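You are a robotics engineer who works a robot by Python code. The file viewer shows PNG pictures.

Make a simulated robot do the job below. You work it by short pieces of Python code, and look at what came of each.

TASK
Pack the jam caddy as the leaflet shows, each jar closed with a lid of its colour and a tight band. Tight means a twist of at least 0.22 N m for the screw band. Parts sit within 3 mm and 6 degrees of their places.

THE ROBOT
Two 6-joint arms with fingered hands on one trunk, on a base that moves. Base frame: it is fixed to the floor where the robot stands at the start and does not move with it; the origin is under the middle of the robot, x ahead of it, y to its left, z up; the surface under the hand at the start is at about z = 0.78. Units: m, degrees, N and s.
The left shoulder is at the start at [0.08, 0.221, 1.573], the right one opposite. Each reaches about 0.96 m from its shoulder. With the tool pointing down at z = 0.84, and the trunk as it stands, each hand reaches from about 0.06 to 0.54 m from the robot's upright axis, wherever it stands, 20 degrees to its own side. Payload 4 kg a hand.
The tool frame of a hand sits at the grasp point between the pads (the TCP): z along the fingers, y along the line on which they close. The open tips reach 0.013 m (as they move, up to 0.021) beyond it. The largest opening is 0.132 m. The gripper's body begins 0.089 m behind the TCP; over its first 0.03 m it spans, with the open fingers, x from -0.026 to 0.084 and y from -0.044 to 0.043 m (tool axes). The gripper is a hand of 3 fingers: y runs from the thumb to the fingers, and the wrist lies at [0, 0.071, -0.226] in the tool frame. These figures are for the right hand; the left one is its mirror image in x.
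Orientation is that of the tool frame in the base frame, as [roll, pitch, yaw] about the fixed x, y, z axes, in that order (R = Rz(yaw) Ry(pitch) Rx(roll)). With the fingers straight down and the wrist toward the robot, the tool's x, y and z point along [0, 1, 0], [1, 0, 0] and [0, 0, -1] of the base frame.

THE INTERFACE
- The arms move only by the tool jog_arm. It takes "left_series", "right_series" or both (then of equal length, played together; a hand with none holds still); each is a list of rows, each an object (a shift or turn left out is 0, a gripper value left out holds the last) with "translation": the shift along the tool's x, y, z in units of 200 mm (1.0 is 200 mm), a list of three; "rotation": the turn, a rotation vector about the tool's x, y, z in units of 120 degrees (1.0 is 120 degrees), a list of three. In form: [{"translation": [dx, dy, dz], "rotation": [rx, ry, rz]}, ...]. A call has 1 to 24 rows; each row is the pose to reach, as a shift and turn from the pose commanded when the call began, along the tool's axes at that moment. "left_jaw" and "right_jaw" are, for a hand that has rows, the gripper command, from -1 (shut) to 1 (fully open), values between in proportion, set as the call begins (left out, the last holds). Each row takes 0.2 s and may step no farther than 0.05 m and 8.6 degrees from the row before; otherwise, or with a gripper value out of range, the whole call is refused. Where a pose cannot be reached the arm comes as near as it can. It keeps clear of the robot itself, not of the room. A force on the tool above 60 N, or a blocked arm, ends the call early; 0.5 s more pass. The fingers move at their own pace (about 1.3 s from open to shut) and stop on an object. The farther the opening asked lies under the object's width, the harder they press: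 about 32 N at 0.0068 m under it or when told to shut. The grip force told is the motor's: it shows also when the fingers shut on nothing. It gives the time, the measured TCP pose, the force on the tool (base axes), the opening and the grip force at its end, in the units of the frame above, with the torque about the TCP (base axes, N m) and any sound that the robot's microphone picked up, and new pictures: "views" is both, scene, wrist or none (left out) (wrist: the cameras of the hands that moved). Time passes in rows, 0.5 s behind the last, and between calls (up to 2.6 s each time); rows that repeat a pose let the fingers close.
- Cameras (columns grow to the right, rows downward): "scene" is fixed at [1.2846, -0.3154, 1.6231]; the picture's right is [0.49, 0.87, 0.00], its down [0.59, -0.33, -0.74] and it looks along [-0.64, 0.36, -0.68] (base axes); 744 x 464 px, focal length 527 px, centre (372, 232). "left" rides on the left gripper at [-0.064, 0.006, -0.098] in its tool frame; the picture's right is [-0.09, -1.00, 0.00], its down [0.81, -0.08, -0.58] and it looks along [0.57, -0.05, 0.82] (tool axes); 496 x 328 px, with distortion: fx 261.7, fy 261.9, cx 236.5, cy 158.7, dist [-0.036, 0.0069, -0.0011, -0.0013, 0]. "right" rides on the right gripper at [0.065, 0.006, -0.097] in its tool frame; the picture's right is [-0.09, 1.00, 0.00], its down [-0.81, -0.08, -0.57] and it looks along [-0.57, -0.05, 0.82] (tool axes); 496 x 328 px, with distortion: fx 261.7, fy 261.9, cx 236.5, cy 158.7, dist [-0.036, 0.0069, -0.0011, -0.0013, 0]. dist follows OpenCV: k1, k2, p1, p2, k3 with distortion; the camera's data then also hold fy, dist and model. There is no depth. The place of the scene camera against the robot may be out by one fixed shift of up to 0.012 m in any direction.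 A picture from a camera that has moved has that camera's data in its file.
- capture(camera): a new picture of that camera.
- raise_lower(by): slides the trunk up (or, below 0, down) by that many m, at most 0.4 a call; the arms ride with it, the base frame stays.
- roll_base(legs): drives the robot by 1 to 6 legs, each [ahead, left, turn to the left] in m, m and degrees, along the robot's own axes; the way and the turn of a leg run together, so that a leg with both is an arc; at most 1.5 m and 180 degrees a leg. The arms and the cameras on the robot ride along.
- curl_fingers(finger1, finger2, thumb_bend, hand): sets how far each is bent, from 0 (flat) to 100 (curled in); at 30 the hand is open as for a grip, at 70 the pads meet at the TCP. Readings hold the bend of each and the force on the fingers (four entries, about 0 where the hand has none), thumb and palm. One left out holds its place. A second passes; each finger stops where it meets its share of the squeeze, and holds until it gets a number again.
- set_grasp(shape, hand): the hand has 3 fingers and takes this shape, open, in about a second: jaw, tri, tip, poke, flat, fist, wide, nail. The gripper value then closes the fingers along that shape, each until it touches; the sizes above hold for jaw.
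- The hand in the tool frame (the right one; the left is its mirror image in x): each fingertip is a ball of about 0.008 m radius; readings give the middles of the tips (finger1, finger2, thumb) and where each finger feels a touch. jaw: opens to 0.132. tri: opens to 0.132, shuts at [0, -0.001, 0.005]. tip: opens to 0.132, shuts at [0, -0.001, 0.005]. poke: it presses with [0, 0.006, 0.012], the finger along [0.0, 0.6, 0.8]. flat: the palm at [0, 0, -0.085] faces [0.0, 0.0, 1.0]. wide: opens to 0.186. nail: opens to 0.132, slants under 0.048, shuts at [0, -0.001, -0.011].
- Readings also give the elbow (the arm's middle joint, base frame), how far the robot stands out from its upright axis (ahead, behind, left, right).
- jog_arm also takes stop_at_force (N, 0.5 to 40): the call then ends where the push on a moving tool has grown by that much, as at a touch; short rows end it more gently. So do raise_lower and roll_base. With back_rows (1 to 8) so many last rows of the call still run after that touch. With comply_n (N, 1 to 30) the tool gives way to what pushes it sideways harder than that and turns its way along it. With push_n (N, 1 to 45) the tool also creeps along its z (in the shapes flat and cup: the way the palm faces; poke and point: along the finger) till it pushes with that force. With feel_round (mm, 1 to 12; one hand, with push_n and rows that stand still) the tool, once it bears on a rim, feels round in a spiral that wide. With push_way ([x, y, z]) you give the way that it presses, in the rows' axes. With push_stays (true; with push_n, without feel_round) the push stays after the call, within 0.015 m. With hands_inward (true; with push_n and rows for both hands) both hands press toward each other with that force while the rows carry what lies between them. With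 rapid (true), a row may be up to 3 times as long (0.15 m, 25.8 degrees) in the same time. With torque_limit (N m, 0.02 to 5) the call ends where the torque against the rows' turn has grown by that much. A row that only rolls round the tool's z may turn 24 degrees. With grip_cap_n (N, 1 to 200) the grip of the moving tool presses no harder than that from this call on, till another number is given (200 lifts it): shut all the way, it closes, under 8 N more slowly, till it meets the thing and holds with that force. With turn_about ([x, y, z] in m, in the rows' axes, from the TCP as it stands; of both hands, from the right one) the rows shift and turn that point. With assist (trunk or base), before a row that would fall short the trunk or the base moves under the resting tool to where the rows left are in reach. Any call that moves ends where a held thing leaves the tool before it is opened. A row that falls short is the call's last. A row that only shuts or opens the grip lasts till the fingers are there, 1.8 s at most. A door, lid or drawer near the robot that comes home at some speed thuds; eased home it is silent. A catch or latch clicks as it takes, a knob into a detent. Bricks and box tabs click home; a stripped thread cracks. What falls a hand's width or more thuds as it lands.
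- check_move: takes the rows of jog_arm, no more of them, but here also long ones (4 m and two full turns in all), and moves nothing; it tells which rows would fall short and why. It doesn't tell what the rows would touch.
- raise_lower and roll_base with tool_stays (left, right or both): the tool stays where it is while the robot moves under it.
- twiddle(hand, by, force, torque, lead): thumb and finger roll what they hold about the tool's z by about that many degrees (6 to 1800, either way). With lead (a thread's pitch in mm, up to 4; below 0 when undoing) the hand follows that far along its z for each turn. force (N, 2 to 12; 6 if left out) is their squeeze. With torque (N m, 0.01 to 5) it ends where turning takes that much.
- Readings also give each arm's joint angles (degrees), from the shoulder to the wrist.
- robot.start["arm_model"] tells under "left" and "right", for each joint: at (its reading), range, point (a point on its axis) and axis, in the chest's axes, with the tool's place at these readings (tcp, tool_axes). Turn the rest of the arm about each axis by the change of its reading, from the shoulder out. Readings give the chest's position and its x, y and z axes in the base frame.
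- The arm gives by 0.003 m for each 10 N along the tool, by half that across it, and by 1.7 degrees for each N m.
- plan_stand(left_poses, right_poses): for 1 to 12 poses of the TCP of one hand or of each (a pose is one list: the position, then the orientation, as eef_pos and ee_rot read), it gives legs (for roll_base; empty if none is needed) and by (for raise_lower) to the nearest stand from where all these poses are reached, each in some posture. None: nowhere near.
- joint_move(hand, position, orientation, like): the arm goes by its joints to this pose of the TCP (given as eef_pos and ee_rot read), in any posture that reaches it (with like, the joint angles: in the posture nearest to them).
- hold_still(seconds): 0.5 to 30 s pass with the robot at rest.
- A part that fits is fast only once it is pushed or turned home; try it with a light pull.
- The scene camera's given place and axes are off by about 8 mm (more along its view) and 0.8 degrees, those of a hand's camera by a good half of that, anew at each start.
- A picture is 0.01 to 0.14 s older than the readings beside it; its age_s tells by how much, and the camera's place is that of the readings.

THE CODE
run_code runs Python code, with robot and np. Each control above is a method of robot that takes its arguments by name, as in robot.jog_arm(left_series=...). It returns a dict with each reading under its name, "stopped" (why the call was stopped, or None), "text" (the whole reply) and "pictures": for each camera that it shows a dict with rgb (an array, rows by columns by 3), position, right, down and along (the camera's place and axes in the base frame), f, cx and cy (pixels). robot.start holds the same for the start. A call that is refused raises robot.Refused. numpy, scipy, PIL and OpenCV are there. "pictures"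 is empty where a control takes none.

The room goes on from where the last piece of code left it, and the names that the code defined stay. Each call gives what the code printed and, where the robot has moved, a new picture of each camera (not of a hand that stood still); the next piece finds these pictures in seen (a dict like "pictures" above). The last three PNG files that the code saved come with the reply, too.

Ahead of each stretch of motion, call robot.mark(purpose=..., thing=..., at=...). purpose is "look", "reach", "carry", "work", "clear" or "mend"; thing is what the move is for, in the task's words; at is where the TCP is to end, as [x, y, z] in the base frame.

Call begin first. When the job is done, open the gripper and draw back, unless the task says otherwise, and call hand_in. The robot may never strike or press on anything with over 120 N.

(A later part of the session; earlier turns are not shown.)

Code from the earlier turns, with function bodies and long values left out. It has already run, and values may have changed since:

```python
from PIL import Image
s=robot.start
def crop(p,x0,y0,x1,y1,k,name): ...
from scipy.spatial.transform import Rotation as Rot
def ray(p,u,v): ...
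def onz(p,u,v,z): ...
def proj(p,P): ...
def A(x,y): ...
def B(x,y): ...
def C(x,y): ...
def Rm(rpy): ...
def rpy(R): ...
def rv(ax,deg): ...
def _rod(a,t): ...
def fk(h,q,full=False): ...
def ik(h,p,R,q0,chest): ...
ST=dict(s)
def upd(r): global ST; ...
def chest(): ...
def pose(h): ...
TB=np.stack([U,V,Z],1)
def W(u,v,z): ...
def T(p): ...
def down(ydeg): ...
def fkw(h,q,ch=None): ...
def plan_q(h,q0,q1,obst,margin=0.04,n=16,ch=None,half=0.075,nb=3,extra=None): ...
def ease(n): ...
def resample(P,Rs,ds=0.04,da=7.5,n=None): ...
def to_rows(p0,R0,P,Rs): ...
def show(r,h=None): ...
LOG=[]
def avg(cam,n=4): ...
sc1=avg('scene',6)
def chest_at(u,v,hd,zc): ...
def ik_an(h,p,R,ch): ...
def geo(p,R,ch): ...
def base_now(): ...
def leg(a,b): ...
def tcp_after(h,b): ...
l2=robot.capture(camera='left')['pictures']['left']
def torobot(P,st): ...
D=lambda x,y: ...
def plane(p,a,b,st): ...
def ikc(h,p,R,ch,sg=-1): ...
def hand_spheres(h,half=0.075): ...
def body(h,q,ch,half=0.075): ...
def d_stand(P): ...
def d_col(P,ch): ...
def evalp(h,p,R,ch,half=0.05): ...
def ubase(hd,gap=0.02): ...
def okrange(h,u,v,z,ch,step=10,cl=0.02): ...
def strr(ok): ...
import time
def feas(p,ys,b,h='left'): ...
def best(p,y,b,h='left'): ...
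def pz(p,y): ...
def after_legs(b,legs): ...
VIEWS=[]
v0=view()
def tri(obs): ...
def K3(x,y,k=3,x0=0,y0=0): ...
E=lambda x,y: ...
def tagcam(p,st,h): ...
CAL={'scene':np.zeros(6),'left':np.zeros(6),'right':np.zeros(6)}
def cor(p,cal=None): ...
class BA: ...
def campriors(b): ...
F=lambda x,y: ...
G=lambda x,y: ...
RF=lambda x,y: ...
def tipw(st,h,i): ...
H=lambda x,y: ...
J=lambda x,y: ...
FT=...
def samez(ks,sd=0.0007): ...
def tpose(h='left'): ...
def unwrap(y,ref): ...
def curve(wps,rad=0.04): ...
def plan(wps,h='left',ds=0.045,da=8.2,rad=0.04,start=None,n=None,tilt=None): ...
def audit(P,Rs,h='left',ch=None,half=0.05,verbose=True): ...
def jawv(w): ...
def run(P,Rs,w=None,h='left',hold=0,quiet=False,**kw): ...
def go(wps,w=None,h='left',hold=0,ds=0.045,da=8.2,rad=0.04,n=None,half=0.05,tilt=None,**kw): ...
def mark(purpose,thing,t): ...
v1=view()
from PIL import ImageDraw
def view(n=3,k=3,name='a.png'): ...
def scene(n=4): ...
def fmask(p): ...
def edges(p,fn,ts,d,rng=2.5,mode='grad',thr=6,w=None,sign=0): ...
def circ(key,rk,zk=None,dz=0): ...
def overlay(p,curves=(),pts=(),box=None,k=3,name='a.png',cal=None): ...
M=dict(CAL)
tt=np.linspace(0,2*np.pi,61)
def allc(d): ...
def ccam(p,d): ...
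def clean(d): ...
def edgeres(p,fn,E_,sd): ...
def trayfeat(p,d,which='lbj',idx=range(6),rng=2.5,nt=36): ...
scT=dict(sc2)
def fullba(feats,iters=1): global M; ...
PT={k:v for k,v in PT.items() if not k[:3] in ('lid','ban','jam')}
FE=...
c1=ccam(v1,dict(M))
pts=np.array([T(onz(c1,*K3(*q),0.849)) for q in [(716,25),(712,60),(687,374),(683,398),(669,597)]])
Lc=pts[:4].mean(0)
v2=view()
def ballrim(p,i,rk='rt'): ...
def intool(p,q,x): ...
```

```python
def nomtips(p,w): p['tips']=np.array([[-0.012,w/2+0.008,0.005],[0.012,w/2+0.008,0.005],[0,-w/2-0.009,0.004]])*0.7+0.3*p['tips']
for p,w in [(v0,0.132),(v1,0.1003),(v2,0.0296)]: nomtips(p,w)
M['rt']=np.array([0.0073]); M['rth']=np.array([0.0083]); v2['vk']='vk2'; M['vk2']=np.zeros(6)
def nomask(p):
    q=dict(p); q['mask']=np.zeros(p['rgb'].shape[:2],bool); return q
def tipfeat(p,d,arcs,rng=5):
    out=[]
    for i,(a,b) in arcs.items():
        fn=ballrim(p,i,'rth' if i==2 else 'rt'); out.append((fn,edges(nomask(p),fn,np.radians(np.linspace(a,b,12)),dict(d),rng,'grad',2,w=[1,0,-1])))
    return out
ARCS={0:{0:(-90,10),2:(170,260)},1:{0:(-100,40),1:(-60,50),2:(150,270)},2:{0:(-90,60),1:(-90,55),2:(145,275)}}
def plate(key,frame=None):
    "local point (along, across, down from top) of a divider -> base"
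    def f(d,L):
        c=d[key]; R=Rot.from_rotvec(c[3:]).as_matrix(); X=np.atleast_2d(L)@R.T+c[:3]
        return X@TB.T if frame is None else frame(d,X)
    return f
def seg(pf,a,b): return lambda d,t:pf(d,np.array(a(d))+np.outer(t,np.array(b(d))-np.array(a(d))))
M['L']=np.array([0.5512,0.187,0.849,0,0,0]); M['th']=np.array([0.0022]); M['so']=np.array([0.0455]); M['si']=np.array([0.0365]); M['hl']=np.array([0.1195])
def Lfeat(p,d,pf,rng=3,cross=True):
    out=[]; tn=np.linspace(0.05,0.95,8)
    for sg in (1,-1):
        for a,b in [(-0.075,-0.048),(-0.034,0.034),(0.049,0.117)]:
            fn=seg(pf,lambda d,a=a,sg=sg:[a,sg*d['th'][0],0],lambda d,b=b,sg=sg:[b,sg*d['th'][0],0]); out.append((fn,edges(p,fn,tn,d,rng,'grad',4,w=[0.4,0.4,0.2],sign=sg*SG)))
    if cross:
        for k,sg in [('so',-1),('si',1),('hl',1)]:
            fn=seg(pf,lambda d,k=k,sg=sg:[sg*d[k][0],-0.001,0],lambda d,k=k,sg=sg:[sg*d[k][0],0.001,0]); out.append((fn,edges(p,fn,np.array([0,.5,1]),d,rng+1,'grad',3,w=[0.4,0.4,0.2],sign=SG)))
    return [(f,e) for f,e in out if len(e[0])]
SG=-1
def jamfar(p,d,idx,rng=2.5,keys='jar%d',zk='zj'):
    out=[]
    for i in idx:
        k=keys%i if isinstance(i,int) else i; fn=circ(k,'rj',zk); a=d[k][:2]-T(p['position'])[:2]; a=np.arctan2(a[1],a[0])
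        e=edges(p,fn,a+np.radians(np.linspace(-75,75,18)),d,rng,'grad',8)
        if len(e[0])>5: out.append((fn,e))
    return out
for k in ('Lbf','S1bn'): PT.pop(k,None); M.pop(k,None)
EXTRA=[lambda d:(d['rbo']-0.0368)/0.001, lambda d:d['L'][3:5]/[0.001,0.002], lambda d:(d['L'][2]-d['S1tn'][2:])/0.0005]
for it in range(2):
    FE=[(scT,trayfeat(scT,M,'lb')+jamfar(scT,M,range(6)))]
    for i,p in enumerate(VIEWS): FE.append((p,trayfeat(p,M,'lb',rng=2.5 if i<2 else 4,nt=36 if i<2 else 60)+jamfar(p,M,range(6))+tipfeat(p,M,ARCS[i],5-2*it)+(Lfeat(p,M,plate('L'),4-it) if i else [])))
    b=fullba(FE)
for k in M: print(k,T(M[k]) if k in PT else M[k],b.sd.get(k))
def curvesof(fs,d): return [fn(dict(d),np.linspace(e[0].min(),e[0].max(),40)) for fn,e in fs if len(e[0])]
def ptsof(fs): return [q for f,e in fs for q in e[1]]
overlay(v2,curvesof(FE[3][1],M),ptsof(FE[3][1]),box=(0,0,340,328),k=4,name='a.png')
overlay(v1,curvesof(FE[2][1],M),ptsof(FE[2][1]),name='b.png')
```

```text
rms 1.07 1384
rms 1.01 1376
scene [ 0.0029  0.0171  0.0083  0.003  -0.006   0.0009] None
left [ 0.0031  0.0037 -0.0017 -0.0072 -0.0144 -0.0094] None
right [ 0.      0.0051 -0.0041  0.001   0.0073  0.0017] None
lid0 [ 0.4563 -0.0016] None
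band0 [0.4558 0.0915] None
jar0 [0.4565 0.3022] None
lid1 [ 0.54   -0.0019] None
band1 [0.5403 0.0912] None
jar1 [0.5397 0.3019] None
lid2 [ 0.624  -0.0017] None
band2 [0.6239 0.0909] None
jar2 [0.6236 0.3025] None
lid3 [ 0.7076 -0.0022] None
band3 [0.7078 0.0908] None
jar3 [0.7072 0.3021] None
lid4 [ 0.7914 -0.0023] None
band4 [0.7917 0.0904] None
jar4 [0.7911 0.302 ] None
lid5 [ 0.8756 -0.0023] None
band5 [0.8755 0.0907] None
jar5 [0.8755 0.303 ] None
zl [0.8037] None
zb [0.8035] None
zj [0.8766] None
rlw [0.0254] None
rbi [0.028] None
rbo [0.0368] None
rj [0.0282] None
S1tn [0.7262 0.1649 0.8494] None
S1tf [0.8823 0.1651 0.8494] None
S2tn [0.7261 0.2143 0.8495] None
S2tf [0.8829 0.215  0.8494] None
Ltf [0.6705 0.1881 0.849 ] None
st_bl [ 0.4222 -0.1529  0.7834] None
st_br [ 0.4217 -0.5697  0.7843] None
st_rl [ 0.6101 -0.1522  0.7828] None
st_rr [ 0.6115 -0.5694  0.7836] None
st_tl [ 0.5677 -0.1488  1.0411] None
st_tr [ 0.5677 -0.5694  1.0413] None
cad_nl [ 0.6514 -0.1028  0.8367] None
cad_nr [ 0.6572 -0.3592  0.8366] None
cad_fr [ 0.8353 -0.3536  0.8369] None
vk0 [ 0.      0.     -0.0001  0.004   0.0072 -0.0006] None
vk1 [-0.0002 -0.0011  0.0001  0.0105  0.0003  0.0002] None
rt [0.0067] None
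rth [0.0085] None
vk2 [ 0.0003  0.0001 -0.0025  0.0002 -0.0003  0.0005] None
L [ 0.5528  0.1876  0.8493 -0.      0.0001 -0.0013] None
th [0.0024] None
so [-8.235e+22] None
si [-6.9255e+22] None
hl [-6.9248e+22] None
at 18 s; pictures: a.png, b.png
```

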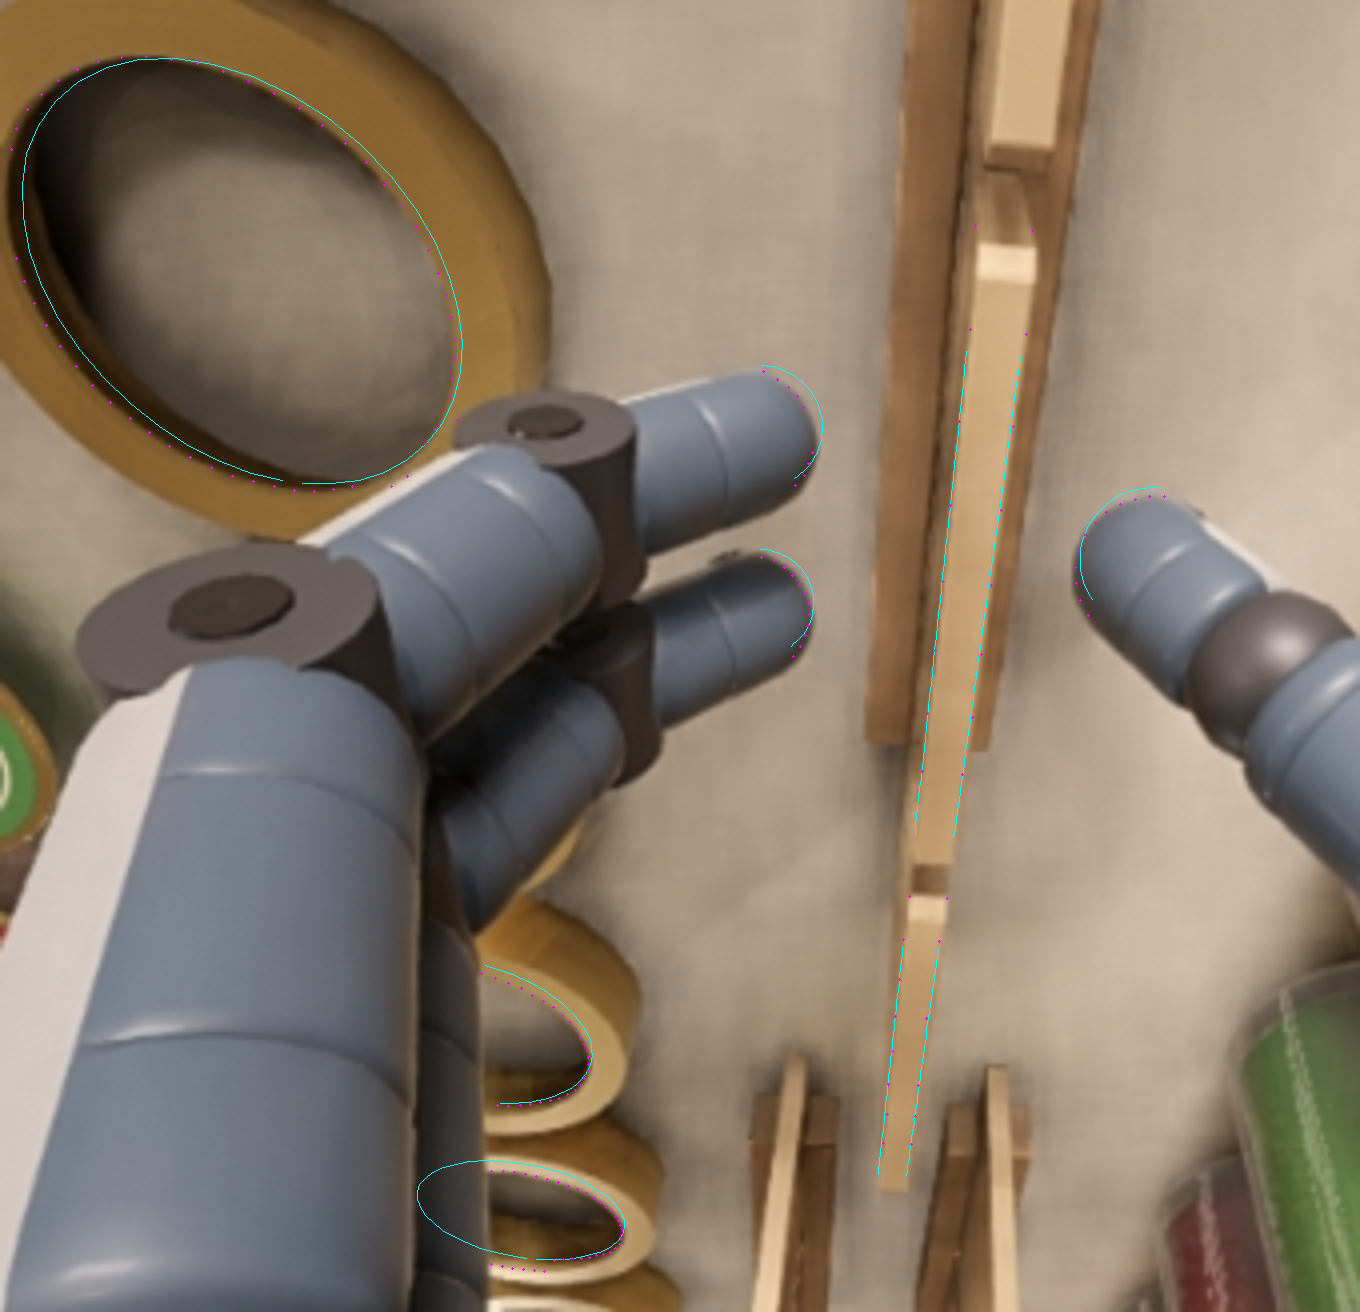

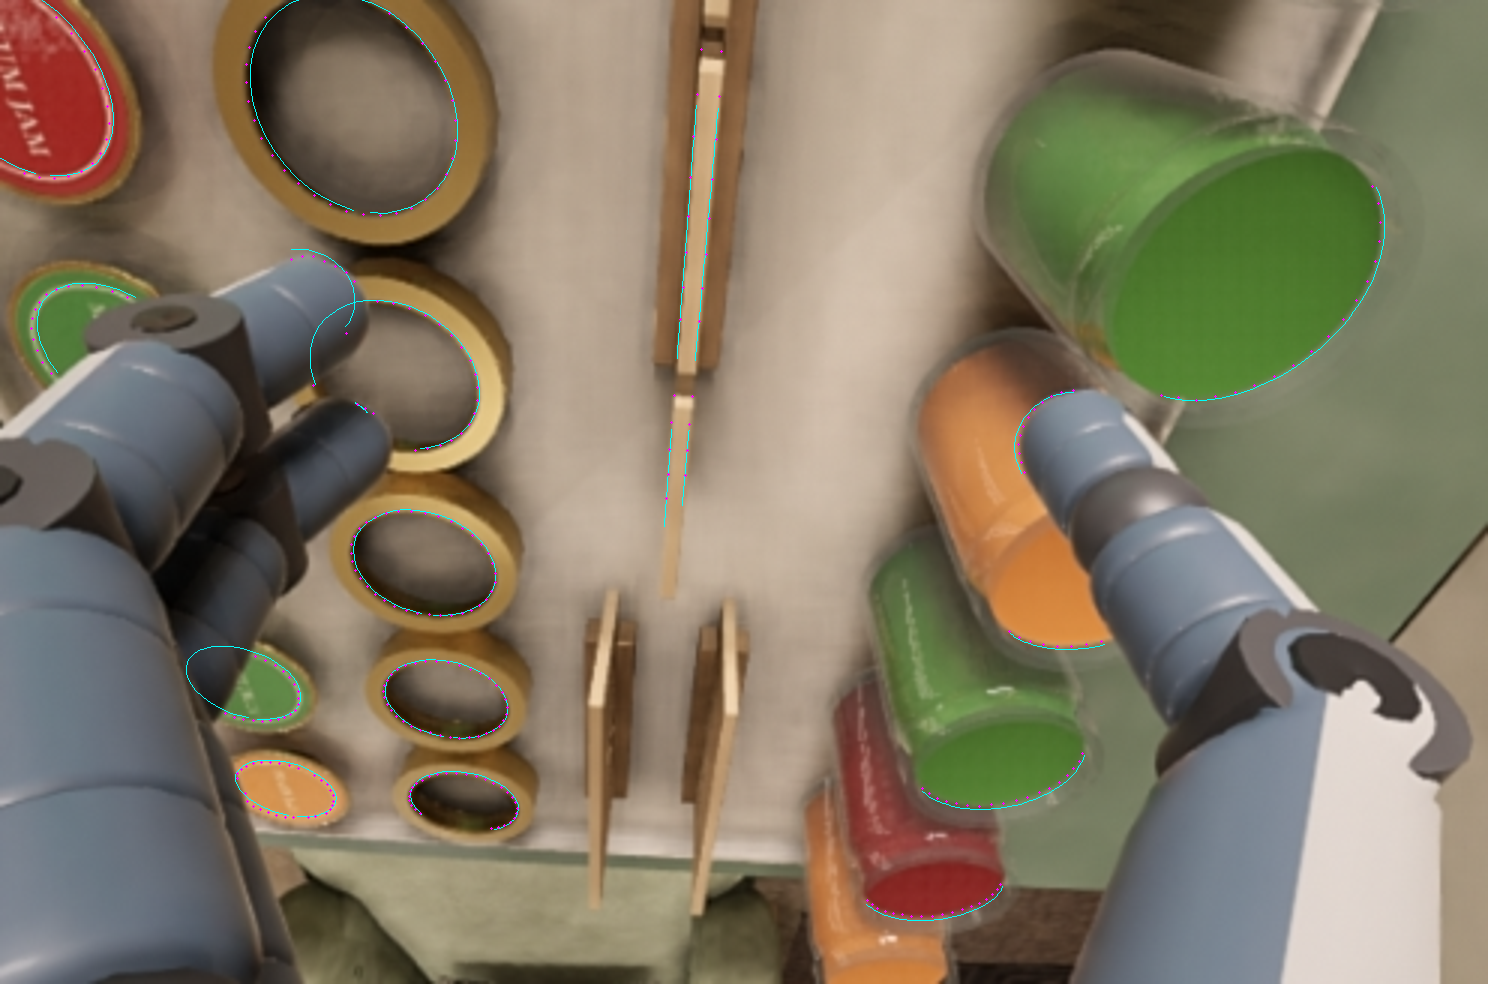

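```python
for p in [tagcam(dict(s['pictures']['left']),s,'left'),tagcam(dict(l2),LOG[1],'left')]+VIEWS:
    Mx=np.stack([p['right'],p['down'],p['along']],1)
    print((p['tR'].T@(p['position']-p['tp'])*1000).round(2),Rot.from_matrix(p['tR'].T@Mx).as_euler('xyz',degrees=True).round(2))
for i in range(3):
    r=robot.capture(camera='left'); print(r['left_eef_pos'],r['left_ee_rot'],r['left_fingertips'],r['left_width'],r['left_force'],r['left_ft_torque'],r['pictures']['left']['position'])
crop(v2,200,0,290,110,10,'a.png'); crop(v2,180,190,270,320,9,'b.png'); crop(v1,200,0,270,210,6,'c.png')
```

```text
[-64.17   5.9  -97.29] [-35.15   0.02 -95.39]
[-64.36   5.97 -97.1 ] [-35.1   -0.   -95.42]
[-64.98   6.33 -96.1 ] [-35.3   -0.05 -95.28]
[-63.96   6.5  -96.29] [-35.15   0.09 -95.39]
[-64.61   7.86 -97.99] [-35.18  -0.06 -95.4 ]
Traceback (most recent call last):
  File "code30", line 6, in <module>
    r=robot.capture(camera='left'); print(r['left_eef_pos'],r['left_ee_rot'],r['left_fingertips'],r['left_width'],r['left_force'],r['left_ft_torque'],r['pictures']['left']['position'])
                                          ~^^^^^^^^^^^^^^^^
KeyError: 'left_eef_pos'
at 18 s; pictures: none, as the robot has not moved
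```

```python
for i in range(3):
    r=robot.capture(camera='left'); print({k:v for k,v in r.items() if k!='pictures'},r['pictures']['left']['position'],r['pictures']['left']['along'])
print(v2['position'],v2['along'],seen['left']['position'] if 'left' in seen else seen.keys(),v2['tp'])
crop(v2,200,0,290,110,10,'a.png'); crop(v2,180,190,270,320,9,'b.png'); crop(v1,200,0,270,210,6,'c.png')
```

```text
{'stopped': None, 'text': 'taken', 'taken': ''} [0.4301 0.2906 0.936 ] [ 0.5431  0.1884 -0.8183]
{'stopped': None, 'text': 'taken', 'taken': ''} [0.4301 0.2906 0.936 ] [ 0.5431  0.1884 -0.8183]
{'stopped': None, 'text': 'taken', 'taken': ''} [0.4301 0.2906 0.936 ] [ 0.5431  0.1884 -0.8183]
[0.4301 0.2906 0.936 ] [ 0.5431  0.1884 -0.8183] [0.4301 0.2906 0.936 ] [0.4908 0.3136 0.8379]
at 18 s; pictures: a.png, b.png, c.png
```

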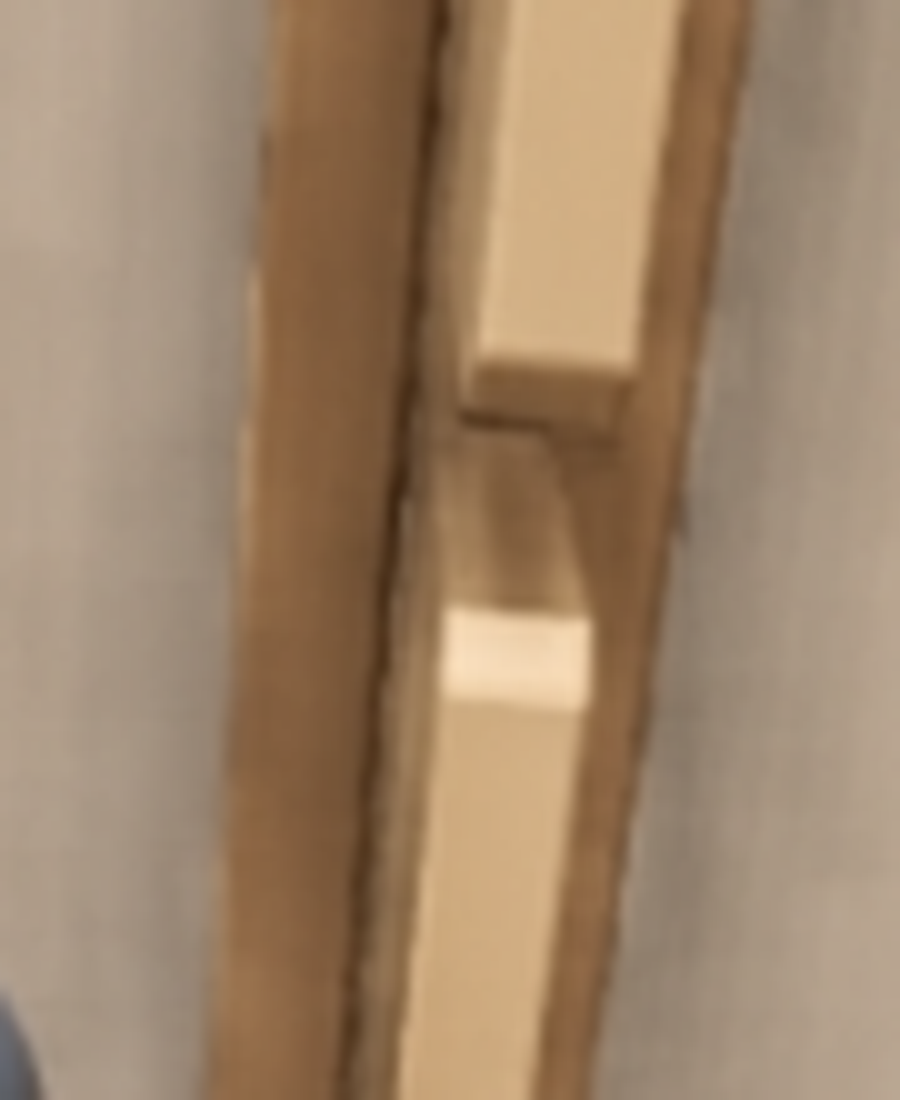

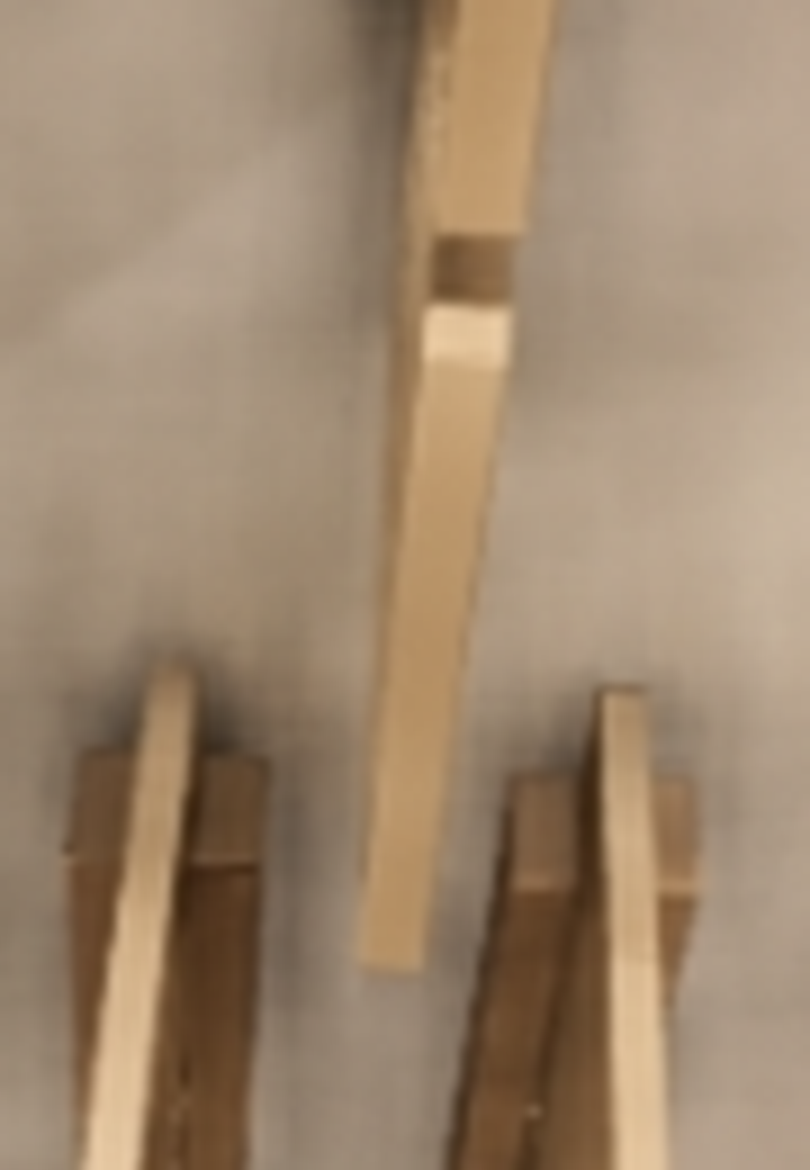

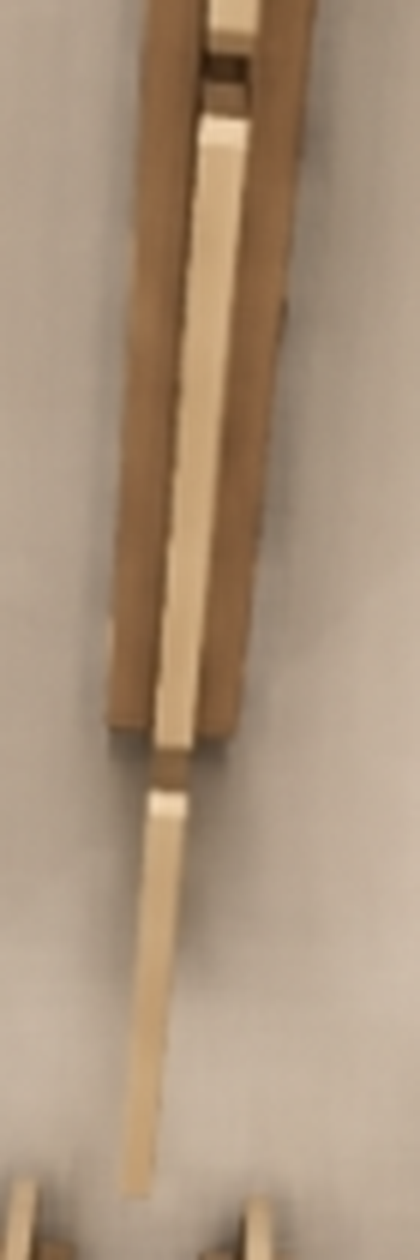

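```python
MT=np.array([-0.0644,0.0063,-0.0972]); MR=Rot.from_euler('xyz',[-35.17,0.0,-95.38],degrees=True).as_matrix(); MLOG=[]
def fuse(p):
    if 'raw' not in p:
        Mx=np.stack([p['right'],p['down'],p['along']],1); p['raw']=(p['tp'],p['tR'],np.array(p['position']),Mx); MLOG.append(np.r_[p['tR'].T@(p['position']-p['tp']),Rot.from_matrix(p['tR'].T@Mx).as_euler('xyz',degrees=True)])
    tp,tR,cp,Mx=p['raw']; R=Rot.from_matrix([tR,Mx@MR.T]).mean().as_matrix(); t=(tp+cp-R@MT)/2
    p['tp'],p['tR']=t,R; p['position']=t+R@MT; p['right'],p['down'],p['along']=(R@MR).T
for p in VIEWS: fuse(p)
def view(n=2,k=3,name='a.png'):
    ps=[robot.capture(camera='left') for i in range(n)]; p=dict(ps[-1]['pictures']['left'])
    p['rgb']=np.clip(np.mean([q['pictures']['left']['rgb'] for q in ps],0)+.5,0,255).astype(np.uint8)
    p['tp'],p['tR']=pose('left'); p['tips']=np.array(ST['left_fingertips']); p['w']=ST['left_width']; p['cam']='left'; p['vk']='vk%d'%len(VIEWS); M[p['vk']]=np.zeros(6); fuse(p); VIEWS.append(p)
    if name: crop(p,0,0,496,328,k,name)
    print('view',len(VIEWS)-1); return p
class Track(dict):
    def __init__(s,d): super().__init__(d); s.used=set()
    def __getitem__(s,k):
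        if isinstance(k,str): s.used.add(k)
        return super().__getitem__(k)
def rob(f,c=1.5): return lambda d:(lambda r:np.sign(r)*c*np.sqrt(np.log1p((r/c)**2)))(np.ravel(f(d)))
def gn(fs,x,free=None,iters=8,verbose=True):
    "Gauss-Newton; each term is differenced only by the values that it uses"
    x={k:np.array(v,float) for k,v in clean(x).items()}; dep=[]
    for f in fs: t=Track(x); f(t); dep.append(t.used)
    ks=[k for k in x if any(k in u for u in dep) and (free is None or k in free)]; off=dict(zip(ks,np.cumsum([0]+[len(x[k]) for k in ks]))); N=sum(len(x[k]) for k in ks)
    def allr(x): d=dict(x); return [np.ravel(f(d)) for f in fs]
    r0=allr(x); ro=np.cumsum([0]+[len(r) for r in r0]); lam=1e-4
    for it in range(iters):
        Jm=np.zeros((ro[-1],N))
        for k in ks:
            idx=[i for i,u in enumerate(dep) if k in u]
            for j in range(len(x[k])):
                d=dict(x); d[k]=x[k].copy(); d[k][j]+=1e-6
                for i in idx: Jm[ro[i]:ro[i+1],off[k]+j]=(np.ravel(fs[i](d))-r0[i])/1e-6
        r=np.concatenate(r0); Hs=Jm.T@Jm+np.eye(N)*1e3; g=Jm.T@r
        for tr in range(6):
            st=-np.linalg.solve(Hs+lam*np.diag(np.diag(Hs))*1e-2,g); xn=dict(x); xn.update({k:x[k]+st[off[k]:off[k]+len(x[k])] for k in ks}); rn=allr(xn)
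            if sum(a@a for a in rn)<=r@r: x,r0=xn,rn; lam/=5; break
            lam=lam*10+1e-3
        if np.abs(st).max()<2e-5: break
    sd=np.sqrt(np.diag(np.linalg.inv(Hs))); r=np.concatenate(r0)
    if verbose: print('rms %.2f n %d it %d'%(np.sqrt(np.mean(r**2)),len(r),it))
    return x,{k:sd[off[k]:off[k]+len(x[k])] for k in ks}
def ptres(p,fn,q,sd): return rob(lambda d:(proj(ccam(p,d),fn(d))[0]-q)/sd,2.5)
def basefs():
    fs=[]
    for c,(a,t) in {'scene':(0.014,0.014),'left':(0.003,0.008),'right':(0.003,0.008)}.items(): fs.append(lambda d,c=c,a=a,t=t:d[c]/np.r_[[a]*3,[t]*3])
    for k,o in PT.items():
        for p,q in o: fs.append(ptres(p,lambda d,k=k:d[k],q,0.6 if p['cam']=='left' else 0.9))
    for p,q,X in FT: fs.append(ptres(p,lambda d,X=X:X,q,1.5))
    for ks,sd in [(['S1tn','S1tf','S2tn','S2tf','Ltf'],0.0005),(['st_bl','st_br','st_rl','st_rr'],0.002),(['st_tl','st_tr'],0.001),(['cad_nl','cad_nr','cad_fr'],0.0007)]:
        fs.append(lambda d,ks=ks,sd=sd:np.array([d[k][2]-d[ks[0]][2] for k in ks[1:]])/sd)
    return fs
def vkprior(ps): return [lambda d,k=p['vk']:d[k]/np.r_[[0.0004]*3,[0.001]*3] for p in ps]
def efs(FE,sd=0.6): return [rob(edgeres(p,fn,e,sd)) for p,fs in FE for fn,e in fs if len(e[0])]
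M['so']=np.array([0.0455]); M['si']=np.array([0.0355]); M['hl']=np.array([0.1195]); M['rt']=np.array([0.0073]); M['L'][0]=0.551
for p in VIEWS: M[p['vk']]=np.zeros(6)
M['left']=np.array([0.002,0.0032,-0.001,-0.0097,-0.006,-0.003])
def slotpts(p,pf,qs,sd=0.5):
    loc=[lambda d:-d['so'][0],lambda d:-d['si'][0],lambda d:d['si'][0],lambda d:d['so'][0],lambda d:d['hl'][0]]
    return [ptres(p,lambda d,l=l:pf(d,[l(d),0,0]),np.array(q),sd) for l,q in zip(loc,qs) if q is not None]
LQ2=[K3(556,360,10,200,0),K3(513,703,10,200,0),K3(478,236,9,180,190),K3(466,364,9,180,190),K3(391,971,9,180,190)]
LQ1=[K3(*q,6,200,0) for q in [(232,31),(223,147),(174,747),(166,816),(136,1197)]]
EXTRA=[lambda d:d['L'][3:5]/[0.001,0.002], lambda d:(d['L'][2]-d['S1tn'][2:])/0.0005]+slotpts(v1,plate('L'),LQ1)+slotpts(v2,plate('L'),LQ2)+[ptres(sc1,lambda d:plate('L')(d,[-d['hl'][0],0,0]),np.array(G(170,208)),0.8),ptres(sc1,lambda d:plate('L')(d,[d['hl'][0],0,0]),np.array(G(925,652)),0.8)]
t0=time.time()
for it in range(3):
    FE=[(scT,trayfeat(scT,M,'lb')+jamfar(scT,M,range(6)))]; TF=[]
    for i,p in enumerate(VIEWS):
        FE.append((p,trayfeat(p,M,'lb',rng=2.5 if i<2 else 4,nt=36 if i<2 else 60)+jamfar(p,M,range(6))+(Lfeat(p,M,plate('L'),3,False) if i else []))); TF.append((p,tipfeat(p,M,ARCS[i],4)))
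    M,SD=gn(basefs()+EXTRA+vkprior(VIEWS)+efs(FE)+efs(TF,2.5),M)
print(time.time()-t0)
for k in ['scene','left','right','zl','zb','zj','rbi','rt','rth','L','th','so','si','hl','vk0','vk1','vk2','band1','band5']: print(k,M[k],SD.get(k))
def overlay(p,curves=(),pts=(),box=None,k=3,name='a.png',cal=None):
    x0,y0,x1,y1=box or (0,0,p['rgb'].shape[1],p['rgb'].shape[0])
    im=Image.fromarray(p['rgb'][y0:y1,x0:x1]).resize(((x1-x0)*k,(y1-y0)*k),Image.BICUBIC); dr=ImageDraw.Draw(im); f=lambda q:(np.array(q)-[x0,y0]+.5)*k-.5
    c=ccam(p,dict(cal or M))
    for cv in curves:
        cv=np.atleast_2d(cv); cv=cv[(cv-c['position'])@c['along']>0.02]
        if len(cv)>1: dr.line([tuple(a) for a in f(proj(c,cv))],fill=(0,255,255),width=1)
        elif len(cv)==1: a=f(proj(c,cv))[0]; dr.line([a[0]-6,a[1],a[0]+6,a[1]],fill=(0,255,255)); dr.line([a[0],a[1]-6,a[0],a[1]+6],fill=(0,255,255))
    for q in pts: a=f(q); dr.ellipse([a[0]-1,a[1]-1,a[0]+1,a[1]+1],fill=(255,0,255))
    im.save(name)
for c in CAL: CAL[c]=M[c]
overlay(v2,curvesof(FE[3][1]+TF[2][1],M),ptsof(FE[3][1]+TF[2][1]),box=(0,0,340,328),k=4,name='a.png')
```

```text
rms 0.48 n 1416 it 4
rms 0.51 n 1424 it 2
rms 0.50 n 1426 it 1
22.903072595596313
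scene [ 0.0051  0.0176  0.0086  0.0023 -0.0074  0.0004] [0.0026 0.0023 0.0019 0.002  0.0022 0.0016]
left [ 0.001   0.0025  0.0002 -0.0094 -0.0055 -0.0044] [0.0005 0.0003 0.0006 0.0011 0.0019 0.0019]
right [ 0.0004  0.0038 -0.0027  0.0006  0.0071  0.0004] [0.0015 0.0014 0.0015 0.0022 0.0029 0.0034]
zl [0.8025] [0.0007]
zb [0.8023] [0.0007]
zj [0.8753] [0.0008]
rbi [0.028] [0.0001]
rt [0.0072] [0.0003]
rth [0.0091] [0.0004]
L [ 0.5519  0.1874  0.848  -0.      0.0005  0.0003] [0.0005 0.0005 0.0008 0.001  0.0019 0.0022]
th [0.0024] [0.]
so [0.0467] [0.0002]
si [0.036] [0.0002]
hl [0.1186] [0.0006]
vk0 [ 0.     -0.     -0.0002 -0.0002 -0.0001 -0.0004] [0.0004 0.0004 0.0003 0.0009 0.0009 0.0008]
vk1 [-0.0001 -0.      0.0003  0.0008 -0.0008  0.0001] [0.0003 0.0003 0.0003 0.0009 0.0008 0.0007]
vk2 [ 0.0001  0.0001 -0.0001 -0.0007  0.0006  0.0005] [0.0003 0.0003 0.0003 0.0009 0.0008 0.0008]
band1 [0.5408 0.0911] [0.0005 0.0005]
band5 [0.8761 0.091 ] [0.0007 0.0006]
at 18 s; pictures: a.png
```

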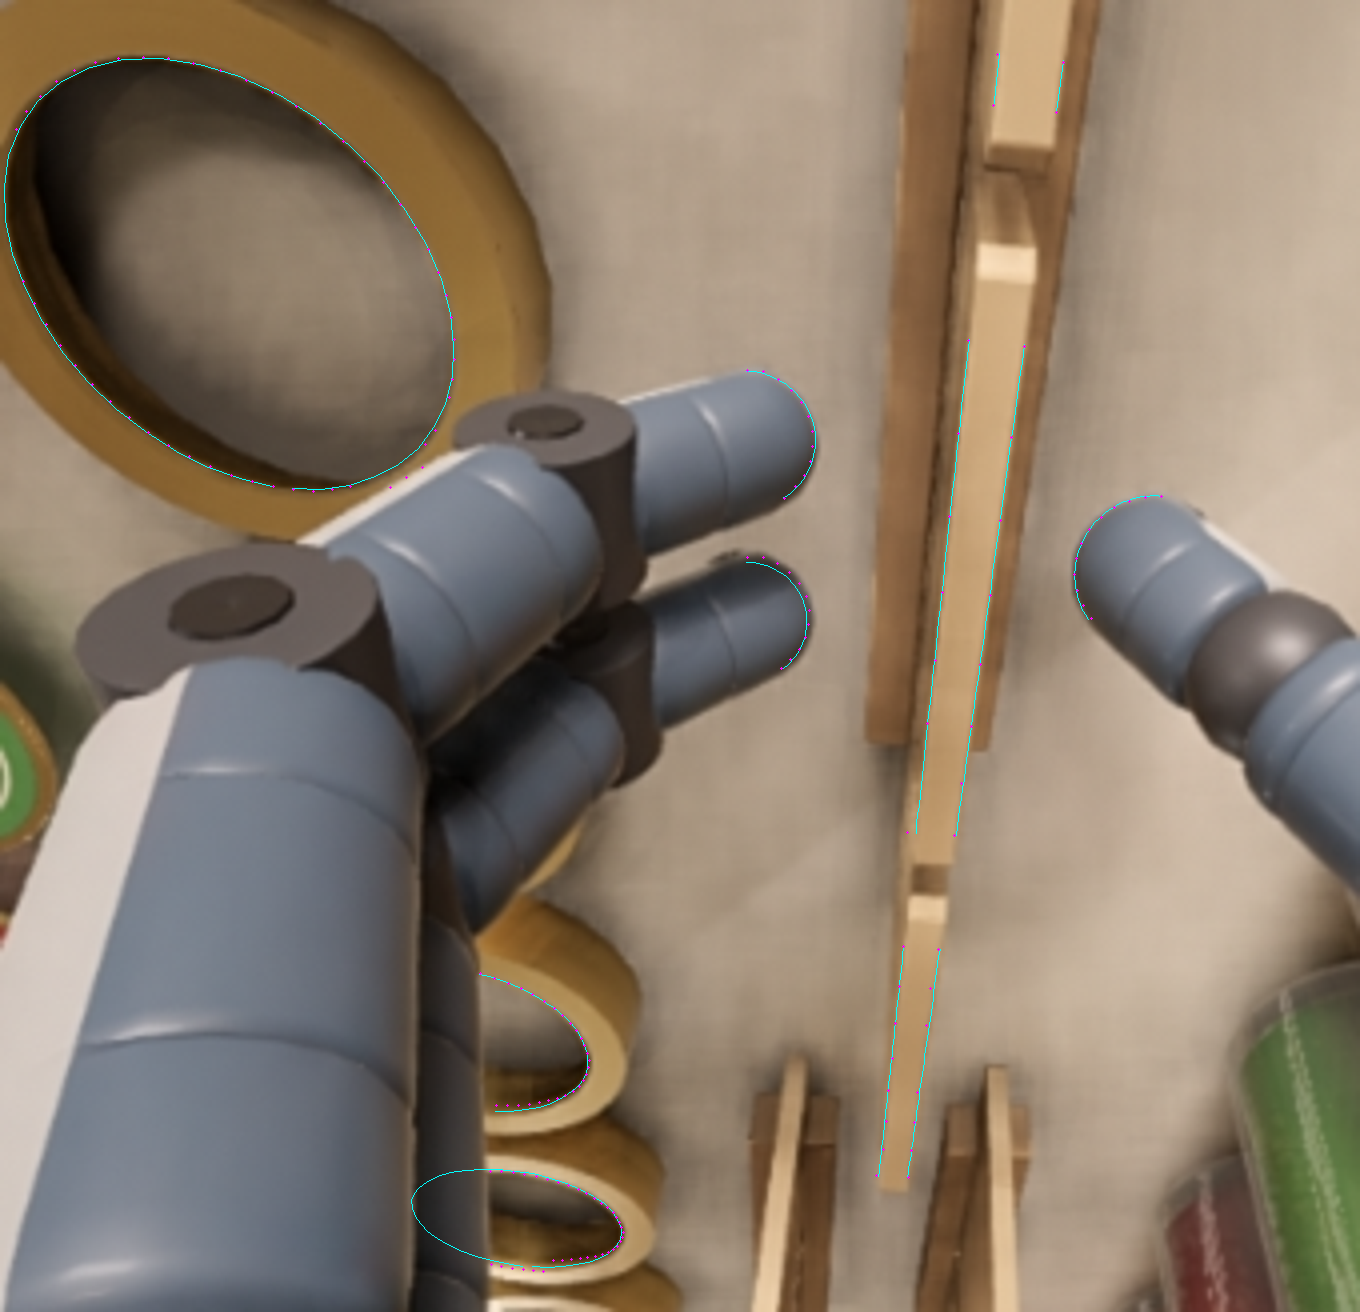

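```python
def d_stand(P):
    t=T(P); a=np.array([0.42,0.783]); b=np.array([0.569,1.042]); x=t[:,[0,2]]
    f=np.clip((x-a)@(b-a)/((b-a)@(b-a)),0,1); d2=np.linalg.norm(x-(a+f[:,None]*(b-a)),axis=1)
    dv=np.maximum(0,np.maximum(t[:,1]+0.147,-0.572-t[:,1])); return np.hypot(d2,dv)
for y,zc in [(181.5,1.572),(181.5,1.585),(361.5,1.46),(361.5,1.44)]:
    print(y,zc,[(round(evalp('left',W(0.7434,-0.228,z),down(y),chest_at(*base_now(),zc),0.03)[1],3)) for z in (0.838,0.86,0.9,0.93)],ikc('left',W(0.7434,-0.228,0.838),down(y),chest_at(*base_now(),zc)))
def usepose(p,d=None):
    "take the fused (and fitted) tool pose of this picture as the present one"
    e=(d or M)[p['vk']]; ST['left_eef_pos']=list(p['tp']+e[:3]); ST['left_ee_rot']=list(rpy(Rot.from_rotvec(e[3:]).as_matrix()@p['tR']))
usepose(v2); print(tpose())
t=tpose()
r=go([[t[0],0.1872,t[2],270]],w=0,n=1)
print(r['left_finger forces'],r['left_fingertips'])
mark('carry','long divider',[0.7434,-0.228,0.838])
t=tpose()
r=go([[t[0],t[1],0.885,270]],ds=0.012,n=5)
print(r['left_finger forces'])
v3=view()
```

```text
181.5 1.572 [np.float64(0.018), np.float64(0.031), np.float64(0.057), np.float64(0.077)] (array([  29.1652,   16.7433,    0.    ,   51.4549,  -26.5902,  -33.515 , -139.6144]), np.float64(0.6790317871478254))
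181.5 1.585 [np.float64(0.024), np.float64(0.036), np.float64(0.061), np.float64(0.081)] (array([  29.1652,   18.3728,    0.    ,   46.5166,  -29.0581,  -30.5878, -136.704 ]), np.float64(0.6888346708318724))
361.5 1.46 [-1, -1, -1, -1] (array([  34.5289,   38.2009,    0.    ,   36.3744,   11.9902, -113.0194,   18.1348]), np.float64(0.7049488548899495))
361.5 1.44 [-1, -1, -1, -1] (array([  34.5289,   36.0846,    0.    ,   43.6881,   12.5184, -118.0987,   19.357 ]), np.float64(0.6938757829689899))
[  0.5518   0.1858   0.8382 269.9397]
audit n=1 stretch 0.620 jointmargin 26 bend>=58 stand 0.198 column 0.121 jump 0 ok
left T [0.5492 0.187  0.8391] z [ 0.  0. -1.] yaw -90.1 F [0.5, -0.5, 0.7] M [0.02, -0.01, 0.0] w 0.01 g 0.1 q [81.6, -0.9, 0.0, 74.7, -40.6, -57.6, -104.0]
t 18.8 stopped: None []
   err mm [-2.6 -0.2  0.9] chest z 1.5716
[0.1, 0.0, 0.0, 0.1, 0.1, 0.0] [[-0.0114, 0.013, 0.0065], [0.0127, 0.0128, 0.0068], [0.0002, -0.0153, 0.0037]]
audit n=5 stretch 0.615 jointmargin 26 bend>=58 stand 0.199 column 0.118 jump 4 ok
left T [0.5499 0.1873 0.8844] z [ 0.  0. -1.] yaw -90.1 F [0.9, 0.3, -0.1] M [-0.03, 0.0, -0.01] w 0.0013 g 32.1 q [81.7, -3.2, 0.0, 85.1, -37.7, -63.8, -110.0]
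t 20.5 stopped: None []
   err mm [ 0.7  0.2 -0.6] chest z 1.5715
[16.1, 16.1, 0.1, 0.1, 32.2, 0.1]
view 3
at 20 s; pictures: scene, left, a.png
```

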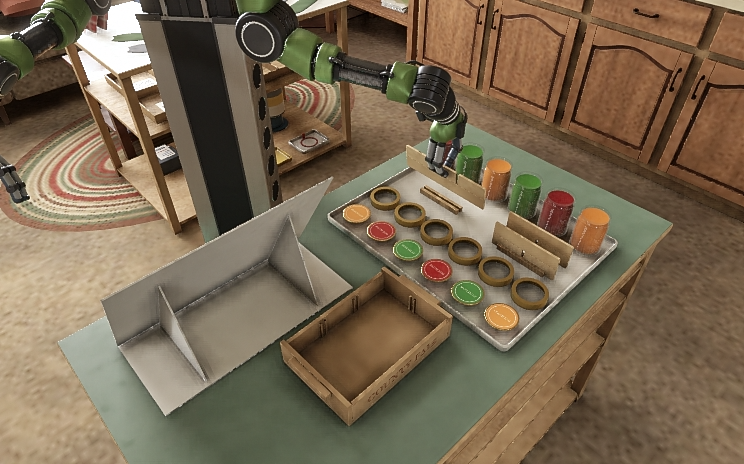

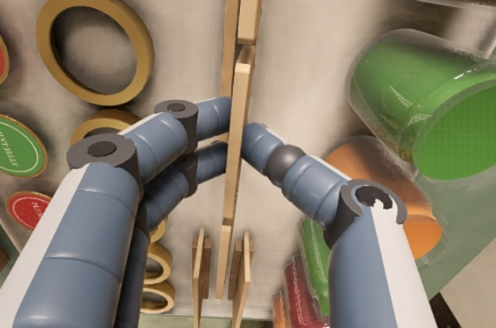

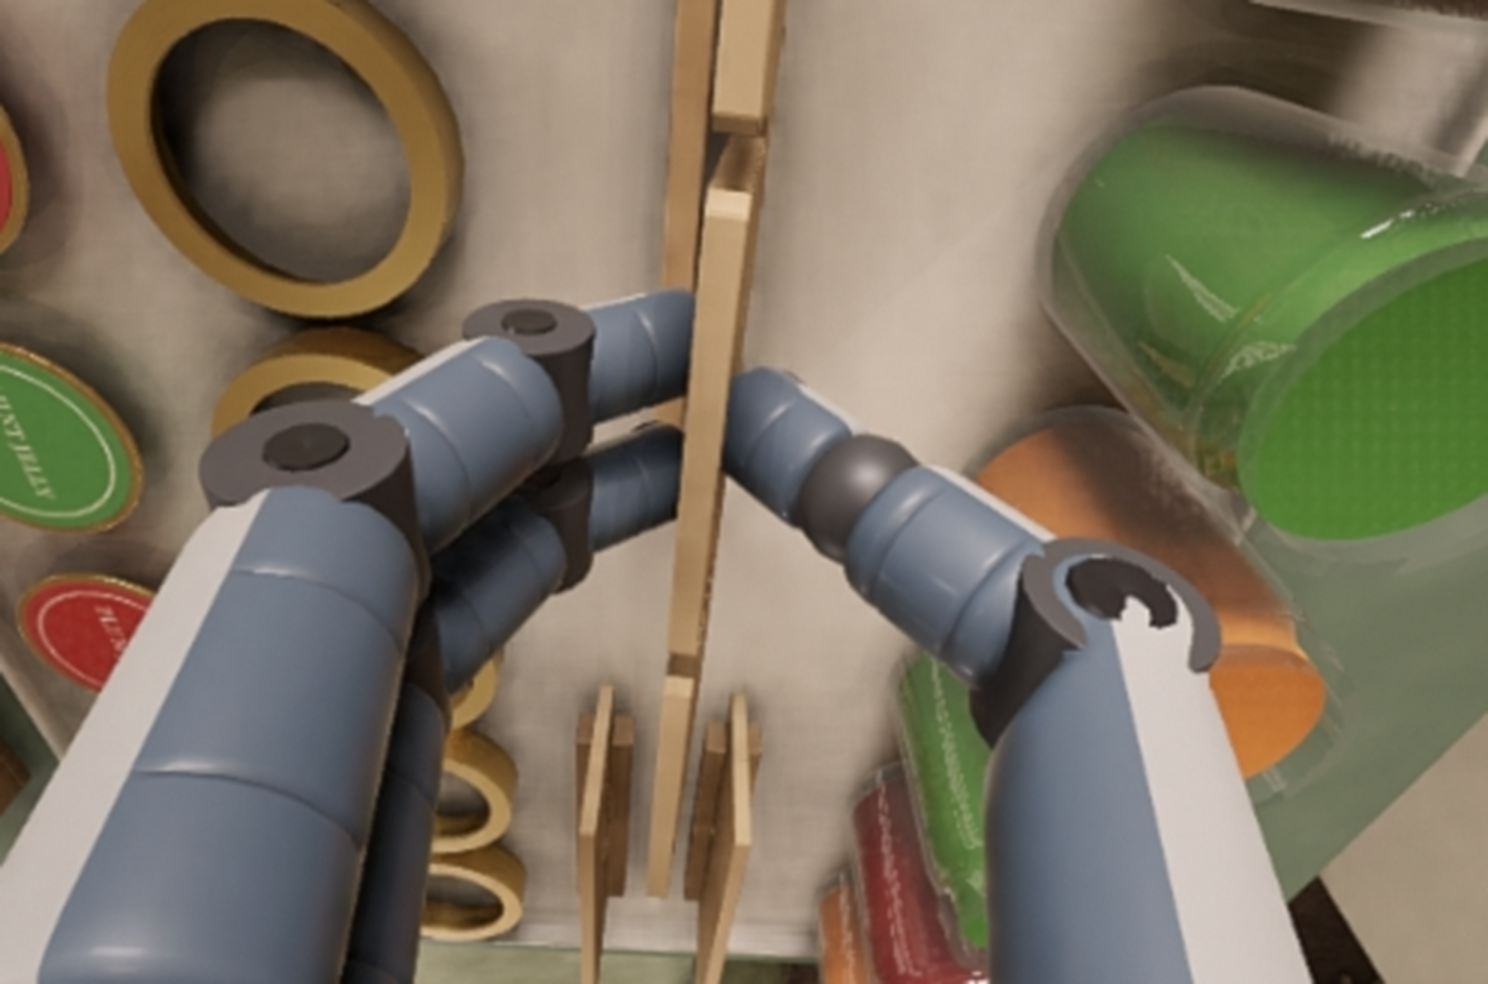

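```python
s3=scene(3)
crop(v3,205,0,285,110,10,'a.png'); crop(v3,180,190,270,320,9,'b.png'); crop(s3,395,130,505,225,11,'c.png')
print(ST['left_fingertips'],tpose())
```

```text
[[-0.0121, 0.0069, 0.0049], [0.0119, 0.007, 0.0049], [0.0001, -0.0081, 0.0035]] [  0.5499   0.1873   0.8844 269.9   ]
at 20 s; pictures: a.png, b.png, c.png
```

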